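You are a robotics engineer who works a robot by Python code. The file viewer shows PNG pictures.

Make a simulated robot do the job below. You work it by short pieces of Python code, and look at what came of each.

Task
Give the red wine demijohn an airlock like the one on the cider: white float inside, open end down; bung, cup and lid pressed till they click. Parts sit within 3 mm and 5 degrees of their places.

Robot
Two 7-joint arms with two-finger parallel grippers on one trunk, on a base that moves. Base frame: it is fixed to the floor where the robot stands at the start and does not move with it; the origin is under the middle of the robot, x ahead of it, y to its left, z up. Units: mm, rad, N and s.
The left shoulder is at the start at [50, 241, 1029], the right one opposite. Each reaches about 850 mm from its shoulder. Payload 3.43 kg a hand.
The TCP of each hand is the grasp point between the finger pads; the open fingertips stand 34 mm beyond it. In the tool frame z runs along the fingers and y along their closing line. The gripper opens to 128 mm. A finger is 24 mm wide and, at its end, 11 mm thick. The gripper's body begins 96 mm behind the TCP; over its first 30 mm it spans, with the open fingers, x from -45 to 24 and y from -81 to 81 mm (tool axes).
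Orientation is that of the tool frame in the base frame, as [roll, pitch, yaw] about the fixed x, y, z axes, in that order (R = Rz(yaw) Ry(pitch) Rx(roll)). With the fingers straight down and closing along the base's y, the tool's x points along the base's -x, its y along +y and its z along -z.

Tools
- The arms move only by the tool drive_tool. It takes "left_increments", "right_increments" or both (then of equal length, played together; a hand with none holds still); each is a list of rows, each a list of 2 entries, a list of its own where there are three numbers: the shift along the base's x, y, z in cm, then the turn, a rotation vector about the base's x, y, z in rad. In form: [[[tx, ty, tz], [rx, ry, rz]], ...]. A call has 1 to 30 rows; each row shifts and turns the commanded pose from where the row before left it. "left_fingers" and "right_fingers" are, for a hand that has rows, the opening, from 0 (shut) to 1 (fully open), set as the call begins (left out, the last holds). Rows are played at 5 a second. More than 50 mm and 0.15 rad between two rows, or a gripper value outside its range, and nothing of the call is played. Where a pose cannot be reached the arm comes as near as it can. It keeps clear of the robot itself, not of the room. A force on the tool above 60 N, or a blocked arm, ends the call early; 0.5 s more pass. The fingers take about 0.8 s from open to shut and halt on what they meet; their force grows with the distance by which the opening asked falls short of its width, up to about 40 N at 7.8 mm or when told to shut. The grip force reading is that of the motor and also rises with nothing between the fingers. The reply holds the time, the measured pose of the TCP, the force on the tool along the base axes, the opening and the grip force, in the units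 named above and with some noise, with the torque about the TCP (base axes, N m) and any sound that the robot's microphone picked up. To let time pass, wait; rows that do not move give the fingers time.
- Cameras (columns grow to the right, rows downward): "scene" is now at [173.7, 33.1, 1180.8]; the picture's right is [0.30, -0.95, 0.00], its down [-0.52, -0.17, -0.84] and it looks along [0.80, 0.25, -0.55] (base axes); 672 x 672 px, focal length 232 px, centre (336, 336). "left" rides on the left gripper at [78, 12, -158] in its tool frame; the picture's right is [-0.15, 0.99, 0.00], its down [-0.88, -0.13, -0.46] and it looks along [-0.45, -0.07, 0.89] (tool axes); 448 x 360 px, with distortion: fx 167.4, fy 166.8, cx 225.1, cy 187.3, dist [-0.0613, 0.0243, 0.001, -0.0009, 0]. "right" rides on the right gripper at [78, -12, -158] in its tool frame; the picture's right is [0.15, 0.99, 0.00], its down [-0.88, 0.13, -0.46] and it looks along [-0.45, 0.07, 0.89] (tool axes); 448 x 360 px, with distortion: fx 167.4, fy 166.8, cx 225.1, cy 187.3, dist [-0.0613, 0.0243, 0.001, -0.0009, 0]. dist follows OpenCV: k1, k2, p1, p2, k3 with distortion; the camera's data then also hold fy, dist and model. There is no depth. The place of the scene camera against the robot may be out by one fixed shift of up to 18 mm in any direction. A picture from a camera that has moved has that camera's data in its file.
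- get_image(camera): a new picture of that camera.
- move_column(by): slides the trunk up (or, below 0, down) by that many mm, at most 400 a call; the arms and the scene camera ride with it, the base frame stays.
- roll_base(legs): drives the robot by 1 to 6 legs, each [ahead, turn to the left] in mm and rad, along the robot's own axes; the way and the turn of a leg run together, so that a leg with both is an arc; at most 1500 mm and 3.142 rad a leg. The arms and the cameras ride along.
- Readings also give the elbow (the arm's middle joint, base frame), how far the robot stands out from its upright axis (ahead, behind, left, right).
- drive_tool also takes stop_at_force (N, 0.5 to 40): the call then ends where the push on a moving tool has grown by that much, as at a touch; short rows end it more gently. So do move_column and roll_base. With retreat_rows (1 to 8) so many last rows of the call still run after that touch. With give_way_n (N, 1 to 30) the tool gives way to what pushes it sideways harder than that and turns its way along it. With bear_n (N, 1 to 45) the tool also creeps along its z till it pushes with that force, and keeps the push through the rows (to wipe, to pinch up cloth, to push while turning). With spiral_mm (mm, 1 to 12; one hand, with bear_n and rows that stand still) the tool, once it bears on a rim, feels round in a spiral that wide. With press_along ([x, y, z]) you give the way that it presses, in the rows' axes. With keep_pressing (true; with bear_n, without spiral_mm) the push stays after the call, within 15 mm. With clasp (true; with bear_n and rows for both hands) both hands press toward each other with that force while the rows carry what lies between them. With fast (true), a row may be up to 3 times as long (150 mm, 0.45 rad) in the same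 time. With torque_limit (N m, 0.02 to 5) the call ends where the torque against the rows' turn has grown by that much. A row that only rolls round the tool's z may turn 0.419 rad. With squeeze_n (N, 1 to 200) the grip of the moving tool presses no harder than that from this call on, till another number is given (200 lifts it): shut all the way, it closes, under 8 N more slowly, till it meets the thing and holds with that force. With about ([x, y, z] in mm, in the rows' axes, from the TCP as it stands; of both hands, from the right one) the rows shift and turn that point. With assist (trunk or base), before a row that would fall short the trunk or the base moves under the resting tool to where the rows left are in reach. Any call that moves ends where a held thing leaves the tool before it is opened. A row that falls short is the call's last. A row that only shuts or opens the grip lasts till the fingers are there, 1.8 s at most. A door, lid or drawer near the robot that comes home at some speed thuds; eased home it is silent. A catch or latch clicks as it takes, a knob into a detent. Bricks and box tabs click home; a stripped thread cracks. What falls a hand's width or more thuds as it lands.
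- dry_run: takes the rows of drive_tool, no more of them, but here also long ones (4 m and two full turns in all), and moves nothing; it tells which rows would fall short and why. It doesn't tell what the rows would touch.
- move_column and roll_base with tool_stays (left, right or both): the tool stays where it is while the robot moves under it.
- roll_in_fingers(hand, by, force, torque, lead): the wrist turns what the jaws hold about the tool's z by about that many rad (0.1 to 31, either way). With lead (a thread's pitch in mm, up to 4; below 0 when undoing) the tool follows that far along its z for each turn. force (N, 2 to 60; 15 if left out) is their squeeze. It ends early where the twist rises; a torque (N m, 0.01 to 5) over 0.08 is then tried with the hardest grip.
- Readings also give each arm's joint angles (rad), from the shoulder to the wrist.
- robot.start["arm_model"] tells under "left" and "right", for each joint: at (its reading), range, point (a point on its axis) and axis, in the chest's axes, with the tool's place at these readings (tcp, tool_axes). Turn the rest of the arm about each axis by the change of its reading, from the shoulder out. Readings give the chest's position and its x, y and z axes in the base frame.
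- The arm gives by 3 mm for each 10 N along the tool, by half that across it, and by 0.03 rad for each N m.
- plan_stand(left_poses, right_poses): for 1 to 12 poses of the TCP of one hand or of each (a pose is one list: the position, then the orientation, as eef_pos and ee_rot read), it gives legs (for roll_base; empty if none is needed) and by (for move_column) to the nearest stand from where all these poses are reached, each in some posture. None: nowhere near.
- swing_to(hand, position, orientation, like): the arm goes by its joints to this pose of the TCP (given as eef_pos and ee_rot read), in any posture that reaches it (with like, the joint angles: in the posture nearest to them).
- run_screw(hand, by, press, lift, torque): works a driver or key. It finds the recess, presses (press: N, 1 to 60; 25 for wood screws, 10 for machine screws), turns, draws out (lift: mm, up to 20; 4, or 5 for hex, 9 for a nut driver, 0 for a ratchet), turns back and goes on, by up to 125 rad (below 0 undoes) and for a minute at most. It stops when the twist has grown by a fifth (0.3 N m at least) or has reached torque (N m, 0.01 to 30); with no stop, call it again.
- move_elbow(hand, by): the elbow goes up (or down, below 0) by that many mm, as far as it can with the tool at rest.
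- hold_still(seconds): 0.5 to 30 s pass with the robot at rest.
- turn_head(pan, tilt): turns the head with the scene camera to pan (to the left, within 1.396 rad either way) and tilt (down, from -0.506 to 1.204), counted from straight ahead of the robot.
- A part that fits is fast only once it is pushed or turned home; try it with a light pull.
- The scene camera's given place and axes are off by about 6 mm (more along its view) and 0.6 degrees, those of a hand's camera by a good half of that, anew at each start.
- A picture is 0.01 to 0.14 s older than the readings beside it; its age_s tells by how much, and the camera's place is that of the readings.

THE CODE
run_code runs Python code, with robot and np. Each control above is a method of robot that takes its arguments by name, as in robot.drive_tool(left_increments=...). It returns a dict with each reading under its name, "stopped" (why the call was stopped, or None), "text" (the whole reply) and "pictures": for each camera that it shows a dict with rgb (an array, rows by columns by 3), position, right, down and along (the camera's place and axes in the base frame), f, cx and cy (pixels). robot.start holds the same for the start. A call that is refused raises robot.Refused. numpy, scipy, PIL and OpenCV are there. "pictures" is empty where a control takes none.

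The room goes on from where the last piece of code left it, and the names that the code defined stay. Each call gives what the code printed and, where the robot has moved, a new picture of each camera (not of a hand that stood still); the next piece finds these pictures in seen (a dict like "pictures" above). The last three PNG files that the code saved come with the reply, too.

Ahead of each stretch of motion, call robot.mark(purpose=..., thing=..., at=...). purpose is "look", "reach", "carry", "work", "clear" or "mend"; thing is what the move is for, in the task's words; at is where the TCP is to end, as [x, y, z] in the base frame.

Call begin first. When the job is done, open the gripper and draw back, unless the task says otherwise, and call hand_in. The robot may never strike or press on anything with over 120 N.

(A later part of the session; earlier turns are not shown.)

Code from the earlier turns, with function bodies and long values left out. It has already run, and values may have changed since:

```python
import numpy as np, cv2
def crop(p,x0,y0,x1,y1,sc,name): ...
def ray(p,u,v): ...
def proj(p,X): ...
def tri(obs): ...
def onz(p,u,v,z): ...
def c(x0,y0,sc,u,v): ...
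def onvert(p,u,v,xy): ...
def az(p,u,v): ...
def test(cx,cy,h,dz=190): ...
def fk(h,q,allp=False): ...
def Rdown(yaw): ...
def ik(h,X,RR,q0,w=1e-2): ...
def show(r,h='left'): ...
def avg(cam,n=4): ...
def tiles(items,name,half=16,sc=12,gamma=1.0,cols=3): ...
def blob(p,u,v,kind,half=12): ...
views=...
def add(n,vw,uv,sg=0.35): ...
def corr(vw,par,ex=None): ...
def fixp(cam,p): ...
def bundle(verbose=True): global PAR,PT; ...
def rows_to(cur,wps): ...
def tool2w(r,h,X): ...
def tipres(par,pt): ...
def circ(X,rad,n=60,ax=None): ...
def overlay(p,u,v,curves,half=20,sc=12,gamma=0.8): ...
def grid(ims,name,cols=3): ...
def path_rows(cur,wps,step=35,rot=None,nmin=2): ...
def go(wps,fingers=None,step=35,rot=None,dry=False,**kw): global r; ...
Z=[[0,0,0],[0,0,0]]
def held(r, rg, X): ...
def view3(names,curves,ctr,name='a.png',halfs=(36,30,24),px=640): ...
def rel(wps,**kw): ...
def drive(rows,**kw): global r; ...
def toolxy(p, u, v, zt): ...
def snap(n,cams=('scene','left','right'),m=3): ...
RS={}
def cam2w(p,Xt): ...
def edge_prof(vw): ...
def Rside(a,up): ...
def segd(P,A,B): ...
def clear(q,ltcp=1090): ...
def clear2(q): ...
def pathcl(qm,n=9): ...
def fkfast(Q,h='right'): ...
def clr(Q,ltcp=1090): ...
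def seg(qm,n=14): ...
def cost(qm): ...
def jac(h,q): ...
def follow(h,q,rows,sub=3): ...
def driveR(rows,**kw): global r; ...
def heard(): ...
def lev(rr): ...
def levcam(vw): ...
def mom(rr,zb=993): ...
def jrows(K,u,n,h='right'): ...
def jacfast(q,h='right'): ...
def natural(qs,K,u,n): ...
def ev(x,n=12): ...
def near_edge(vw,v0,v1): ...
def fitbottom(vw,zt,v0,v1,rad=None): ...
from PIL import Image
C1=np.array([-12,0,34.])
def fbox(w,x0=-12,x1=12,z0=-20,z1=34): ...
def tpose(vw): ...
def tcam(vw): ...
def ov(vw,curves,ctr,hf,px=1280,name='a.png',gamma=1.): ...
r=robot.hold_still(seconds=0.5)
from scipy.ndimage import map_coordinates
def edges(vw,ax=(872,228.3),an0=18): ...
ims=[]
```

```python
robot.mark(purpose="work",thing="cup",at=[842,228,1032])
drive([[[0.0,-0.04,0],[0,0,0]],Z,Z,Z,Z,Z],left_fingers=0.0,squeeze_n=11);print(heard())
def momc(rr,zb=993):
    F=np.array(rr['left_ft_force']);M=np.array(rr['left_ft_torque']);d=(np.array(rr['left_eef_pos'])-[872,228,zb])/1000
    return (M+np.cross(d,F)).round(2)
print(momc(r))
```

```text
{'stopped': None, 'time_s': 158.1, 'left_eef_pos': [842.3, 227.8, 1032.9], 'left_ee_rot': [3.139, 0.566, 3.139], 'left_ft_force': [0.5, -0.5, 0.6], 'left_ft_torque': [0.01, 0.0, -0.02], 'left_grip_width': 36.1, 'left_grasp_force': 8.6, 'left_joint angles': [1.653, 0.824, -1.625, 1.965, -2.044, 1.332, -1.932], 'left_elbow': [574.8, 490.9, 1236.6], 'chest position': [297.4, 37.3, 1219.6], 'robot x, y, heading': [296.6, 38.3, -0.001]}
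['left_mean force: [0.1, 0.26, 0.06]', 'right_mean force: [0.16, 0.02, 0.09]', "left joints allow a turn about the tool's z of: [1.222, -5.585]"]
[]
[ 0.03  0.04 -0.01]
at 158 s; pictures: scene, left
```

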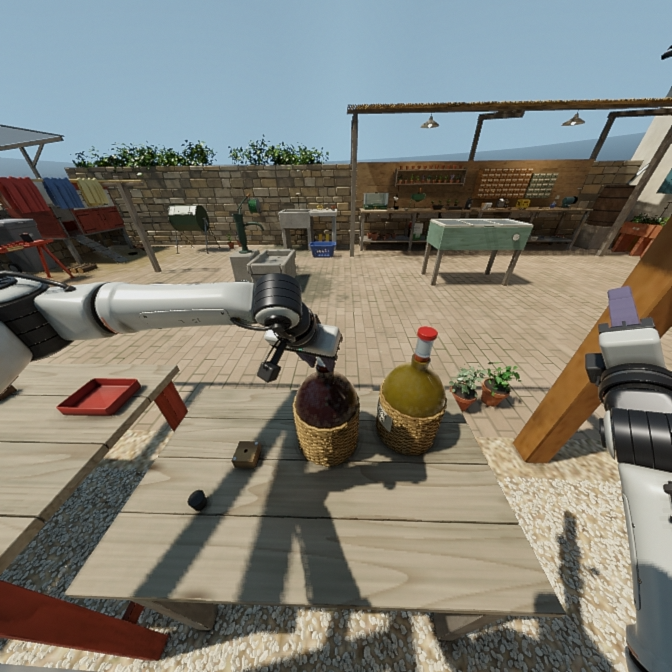

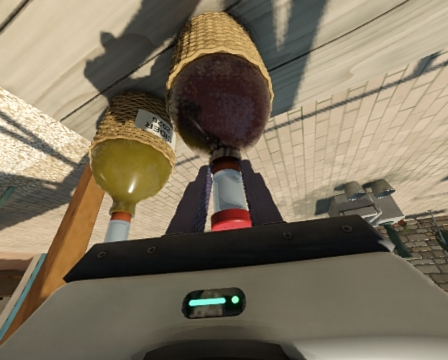

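```python
drive([[[-0.01,0.015,-0.14],[0,0,0]],[[-0.01,0.015,-0.14],[0,0,0]],[[0,0.01,-0.1],[0,0,0]],Z,Z]);print(heard(),momc(r))
```

```text
{'stopped': None, 'time_s': 159.2, 'left_eef_pos': [843.0, 227.6, 1034.1], 'left_ee_rot': [3.14, 0.574, 3.14], 'left_ft_force': [-0.5, 0.8, 5.5], 'left_ft_torque': [0.0, -0.11, 0.01], 'left_grip_width': 36.1, 'left_grasp_force': 9.1, 'left_joint angles': [1.649, 0.826, -1.627, 1.969, -2.053, 1.33, -1.927], 'left_elbow': [571.8, 495.7, 1234.9], 'chest position': [296.5, 38.5, 1220.9], 'robot x, y, heading': [296.6, 38.3, -0.001]}
['left_mean force: [-0.53, 1.26, 4.31]', 'right_mean force: [-0.09, -0.13, 0.37]', "left joints allow a turn about the tool's z of: [1.222, -5.585]"]
[] [-0.04  0.03 -0.01]
at 159 s; pictures: scene
```

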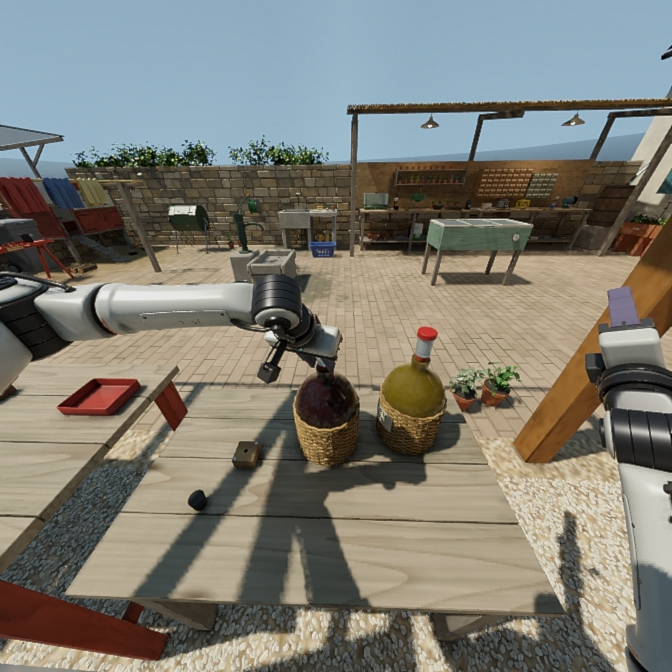

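```python
drive([[[0,-0.01,0.17],[0,0,0]],[[0,-0.01,0.15],[0,0,0]],[[0,0,0.1],[0,0,0]],Z,Z,Z]);print(heard(),momc(r))
snap(66,cams=('left',),m=8);e=edges('L66');print(e,round(e['cup']-e['neck'],2),round(e['lid']-e['cup'],2))
```

```text
{'stopped': None, 'time_s': 160.5, 'left_eef_pos': [842.9, 227.6, 1034.2], 'left_ee_rot': [3.14, 0.572, -3.141], 'left_ft_force': [3.2, 0.1, -0.4], 'left_ft_torque': [0.0, -0.02, 0.0], 'left_grip_width': 36.1, 'left_grasp_force': 8.3, 'left_joint angles': [1.651, 0.826, -1.625, 1.972, -2.053, 1.333, -1.923], 'left_elbow': [572.7, 493.1, 1237.5], 'chest position': [297.9, 38.0, 1221.3], 'robot x, y, heading': [296.6, 38.3, -0.001]}
['left_mean force: [3.2, 0.17, -0.15]', 'right_mean force: [-0.09, -0.08, 0.02]', "left joints allow a turn about the tool's z of: [1.222, -5.585]"]
[] [-0.   0.1 -0. ]
{'neck': 990.71, 'cup': 1007.41, 'lid': 1060.41} 16.7 53.0
at 161 s; pictures: scene
```

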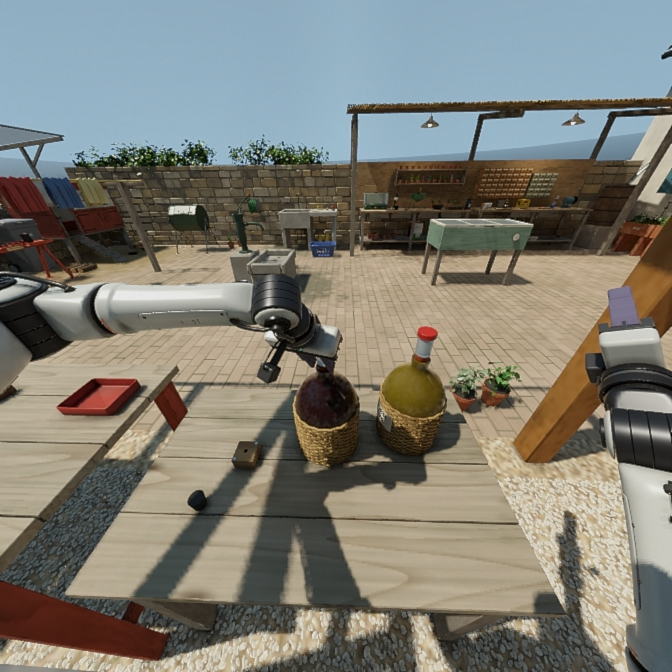

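```python
drive([[[0.05,0,0.07],[0,0,0]],[[0.04,0,0.07],[0,0,0]],Z,Z,Z]);print(heard(),momc(r))
snap(67,cams=('left',),m=8);e=edges('L67');print(e,round(e['cup']-e['neck'],2),round(e['lid']-e['cup'],2))
```

```text
{'stopped': None, 'time_s': 161.6, 'left_eef_pos': [843.1, 227.6, 1034.4], 'left_ee_rot': [3.138, 0.566, 3.141], 'left_ft_force': [0.0, 0.0, -2.8], 'left_ft_torque': [-0.06, 0.15, 0.01], 'left_grip_width': 36.1, 'left_grasp_force': 8.5, 'left_joint angles': [1.651, 0.824, -1.625, 1.967, -2.044, 1.335, -1.929], 'left_elbow': [571.2, 491.4, 1239.4], 'chest position': [297.9, 38.0, 1221.2], 'robot x, y, heading': [296.6, 38.3, -0.001]}
['left_mean force: [0.04, -0.6, -2.96]', 'right_mean force: [-0.26, -0.03, -0.13]', "left joints allow a turn about the tool's z of: [1.222, -5.585]"]
[] [-0.06  0.07  0.01]
{'neck': 990.18, 'cup': 1007.27, 'lid': 1060.61} 17.09 53.34
at 162 s; pictures: scene
```

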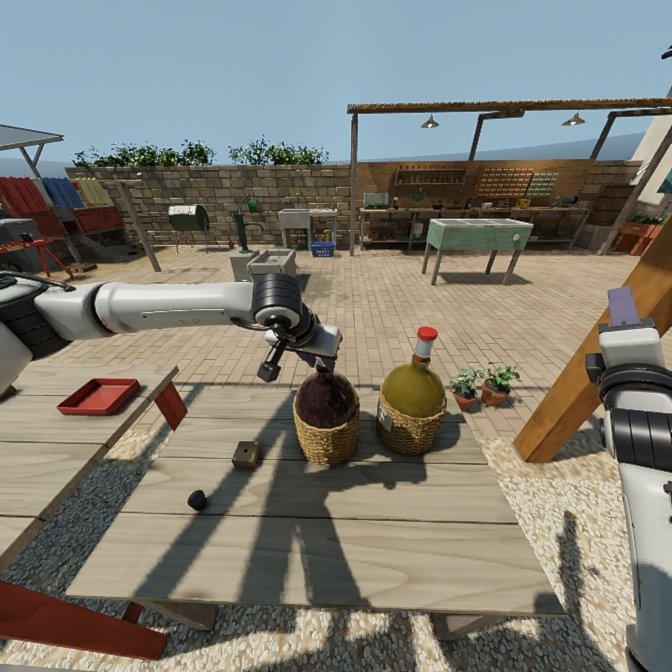

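```python
b=np.array(r['left_eef_pos']);wps=[b+[-32,0,30],b+[-62,35,58],b+[-75,120,80]]
go(wps,dry=True,step=30)
print(follow('left',r['left_joint angles'],path_rows(b,wps,30))[-1].round(2))
robot.mark(purpose="clear",thing="airlock",at=wps[-1].round().tolist())
drive([Z],left_fingers=0.55);print(heard())
if not heard() and r['left_grip_width']>60:
    go(wps,step=30);print(heard())
    snap(68,cams=('scene','left'),m=8)
    a=views['S68'][1]['rgb'][300:400,290:460];Image.fromarray(a).resize((1360,800),Image.BICUBIC).save('a.png')
    a=views['L68'][1]['rgb'][110:260,60:260];Image.fromarray(a).resize((1200,900),Image.BICUBIC).save('b.png')
```

```text
8 every row is in reach
[ 1.82  1.29 -1.5   2.19 -1.78  1.43 -2.23]
{'stopped': None, 'time_s': 162.5, 'left_eef_pos': [843.7, 227.5, 1035.8], 'left_ee_rot': [3.138, 0.566, 3.141], 'left_ft_force': [0.1, 0.0, -0.7], 'left_ft_torque': [0.0, 0.0, 0.02], 'left_grip_width': 69.9, 'left_grasp_force': 0.0, 'left_joint angles': [1.656, 0.822, -1.621, 1.965, -2.039, 1.337, -1.932], 'left_elbow': [574.5, 489.5, 1237.9], 'chest position': [297.6, 38.0, 1221.3], 'robot x, y, heading': [296.6, 38.3, -0.001]}
['left_mean force: [-0.27, -0.16, -2.42]', 'right_mean force: [-0.08, 0.04, -0.13]', "left joints allow a turn about the tool's z of: [1.222, -5.585]"]
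[]
{'stopped': None, 'time_s': 164.5, 'left_eef_pos': [767.6, 347.4, 1112.8], 'left_ee_rot': [-3.14, 0.568, 3.141], 'left_ft_force': [0.0, -0.2, 0.2], 'left_ft_torque': [0.0, 0.01, 0.03], 'left_grip_width': 69.9, 'left_grasp_force': 0.1, 'left_joint angles': [1.822, 1.29, -1.504, 2.187, -1.78, 1.429, -2.229], 'left_elbow': [449.7, 569.7, 1246.6], 'chest position': [297.2, 37.6, 1216.8], 'robot x, y, heading': [296.6, 38.3, -0.001]}
["left joints allow a turn about the tool's z of: [0.698, -5.236]"]
[]
at 164 s; pictures: scene, left, a.png, b.png
```

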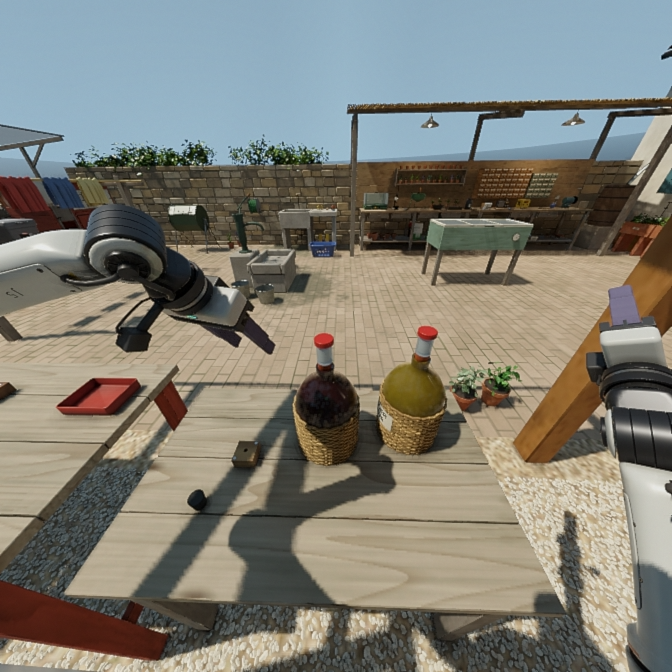

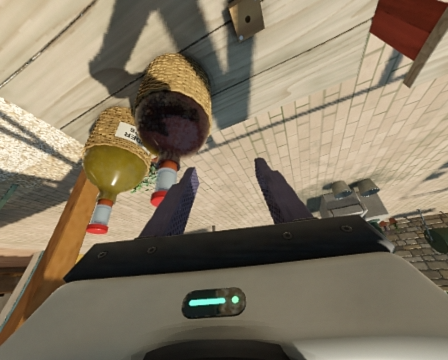

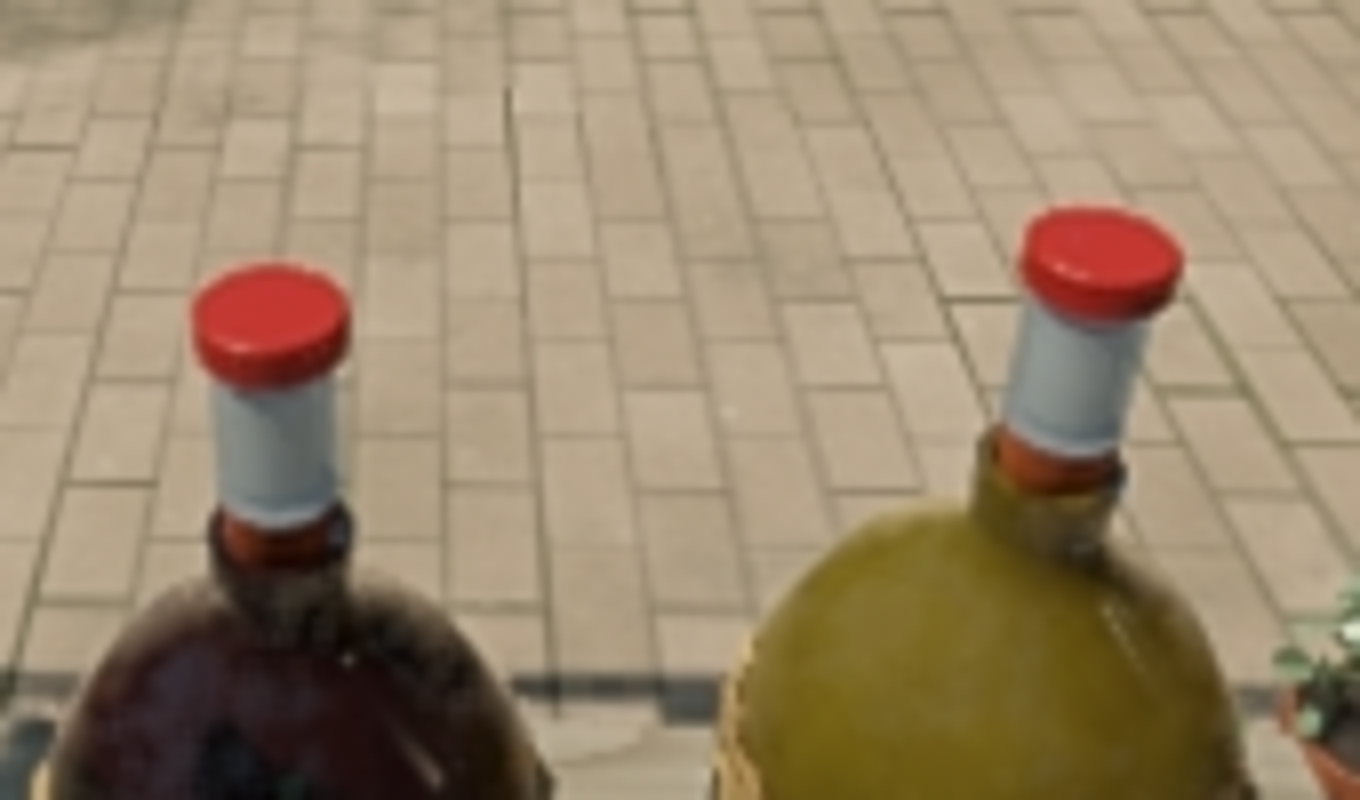

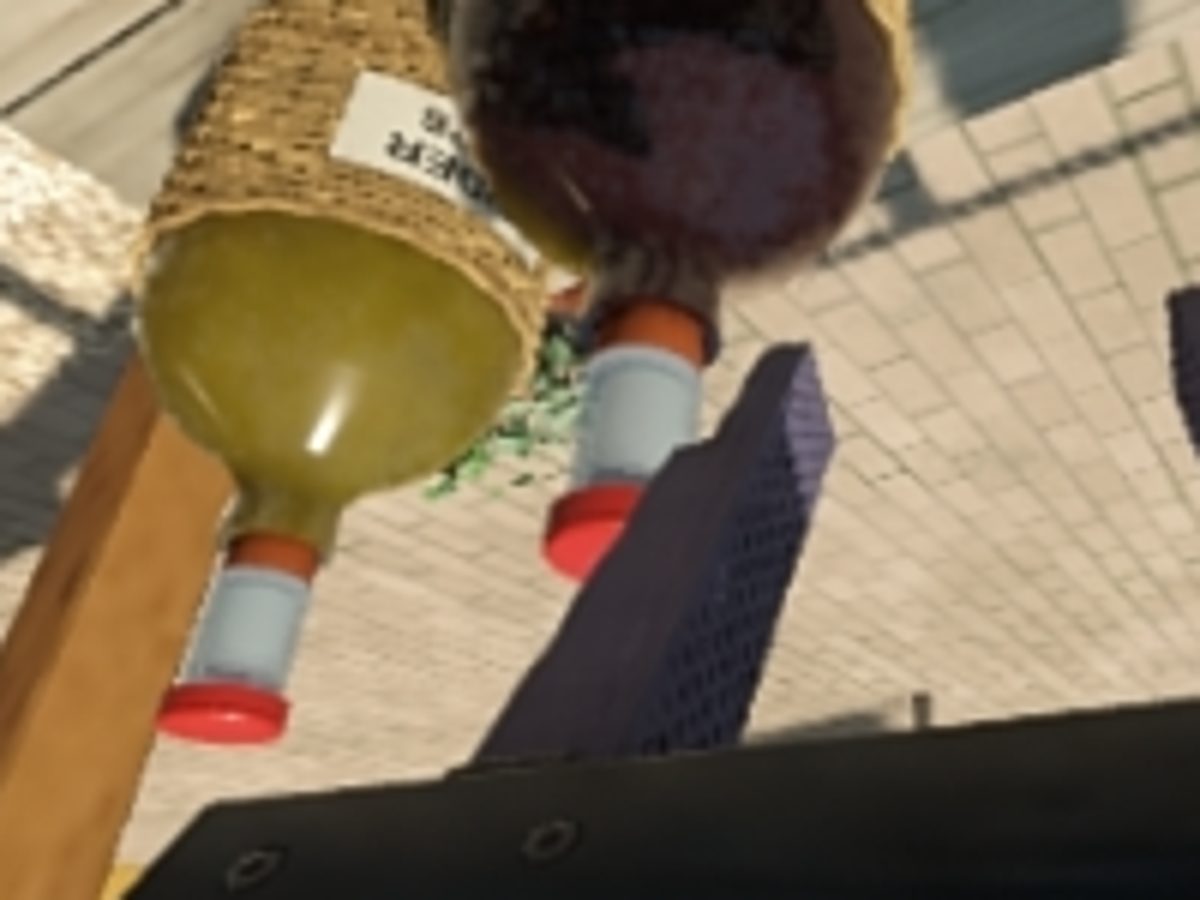

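```python
def edges2(p,ax,zoff=0,an0=18,sel=None):
    a=p['rgb'].astype(float);out={};d=np.array(p['position'][:2])-ax;a0=np.arctan2(d[1],d[0])
    for nm,rad,z0,fn,hw in (('bung foot',16.4,989.7,lambda c:c[:,0]-c[:,1],4),('cup',19,1006.5,lambda c:c[:,2],5),('lid',22.75,1060,lambda c:c[:,1]-c[:,0],5)):
        z0+=zoff
        for it in range(8):
            zs=z0+np.linspace(-hw,hw,61);pr=0
            for an in a0+np.radians(np.linspace(-an0,an0,12)):
                P=np.stack([ax[0]+rad*np.cos(an)+0*zs,ax[1]+rad*np.sin(an)+0*zs,zs],1);uv=proj(p,P)
                c=np.stack([map_coordinates(a[...,k],[uv[:,1],uv[:,0]],order=3) for k in range(3)],1);pr=pr+fn(c)/12
            g=np.abs(np.gradient(pr));g=np.clip(g-0.25*g.max(),0,None);z0=float((g*zs).sum()/g.sum())
        out[nm]=round(z0,1)
    return out,round(out['cup']-out['bung foot'],1),round(out['lid']-out['cup'],1)
for nm,p in(('left',tcam('L68')),('scene',corr('S68',PAR))):
    print(nm,'wine',edges2(p,np.array([872,228.])),'cider',edges2(p,np.array([968.5,5.6]),7))
st=lambda x,y,dz:[circ([x,y,989.7+dz],23),circ([x,y,1006.5+dz],19),circ([x,y,1060+dz],22.75),circ([x,y,1072+dz],22.75)]
ov('L68',st(872,228,0),[872,228,1030],32,px=768,name='a.png')
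p=corr('S68',PAR);ims=[]
for x,y,dz in((872,228,0),(968.5,5.6,7)):
    uv=proj(p,[x,y,1030+dz])[0];ims.append(cv2.resize(overlay(p,*uv,st(x,y,dz),half=26,sc=13,gamma=.8),(640,640),interpolation=cv2.INTER_AREA))
grid(ims,'b.png',2)
```

```text
left wine ({'bung foot': 988.2, 'cup': 1007.1, 'lid': 1059.4}, 18.9, 52.3) cider ({'bung foot': 992.2, 'cup': 1009.0, 'lid': 1061.0}, 16.8, 52.0)
scene wine ({'bung foot': 988.2, 'cup': 1009.9, 'lid': 1063.5}, 21.7, 53.6) cider ({'bung foot': 1000.8, 'cup': 1017.2, 'lid': 1068.9}, 16.4, 51.7)
origin [134 151] sc 12
at 164 s; pictures: a.png, b.png
```

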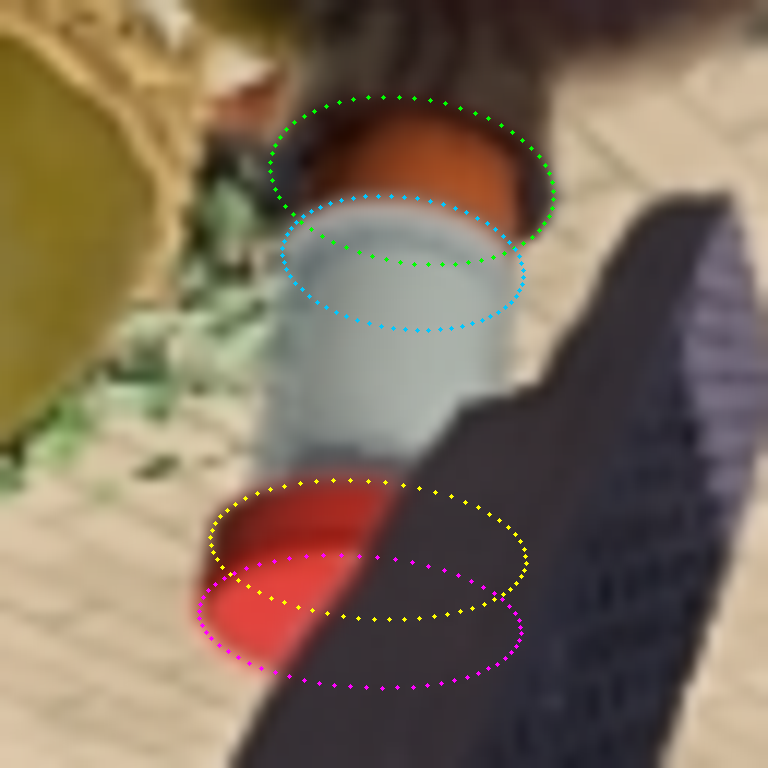

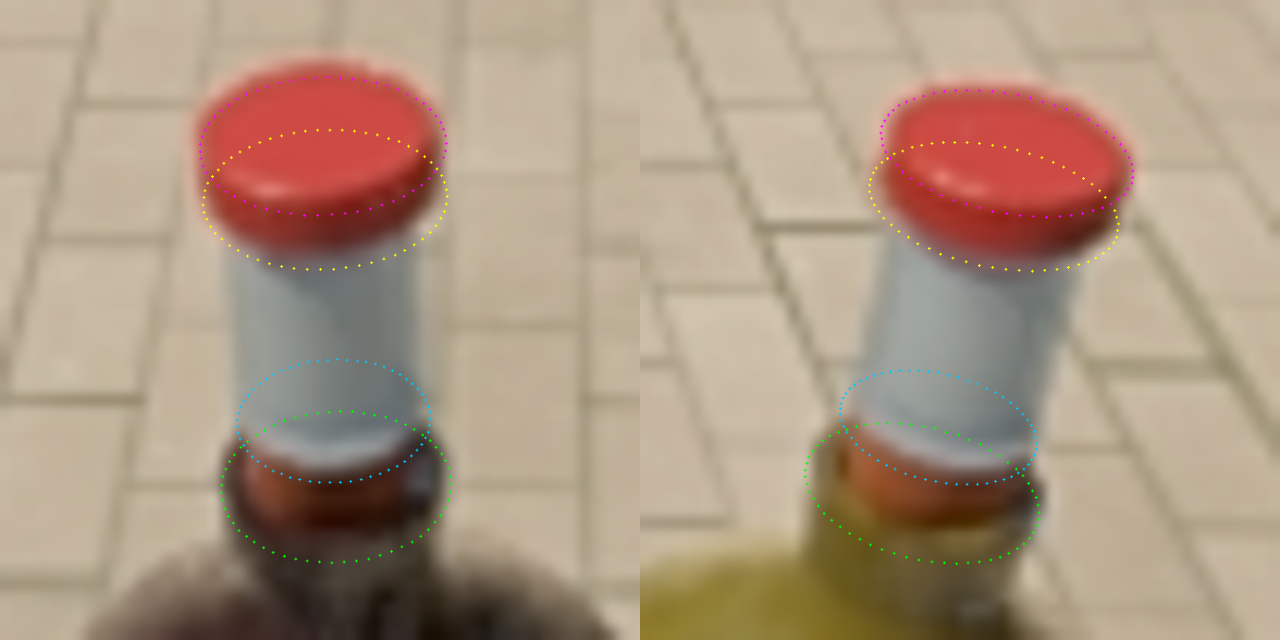

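Request:
hand_in()

```text
Handed in.
```

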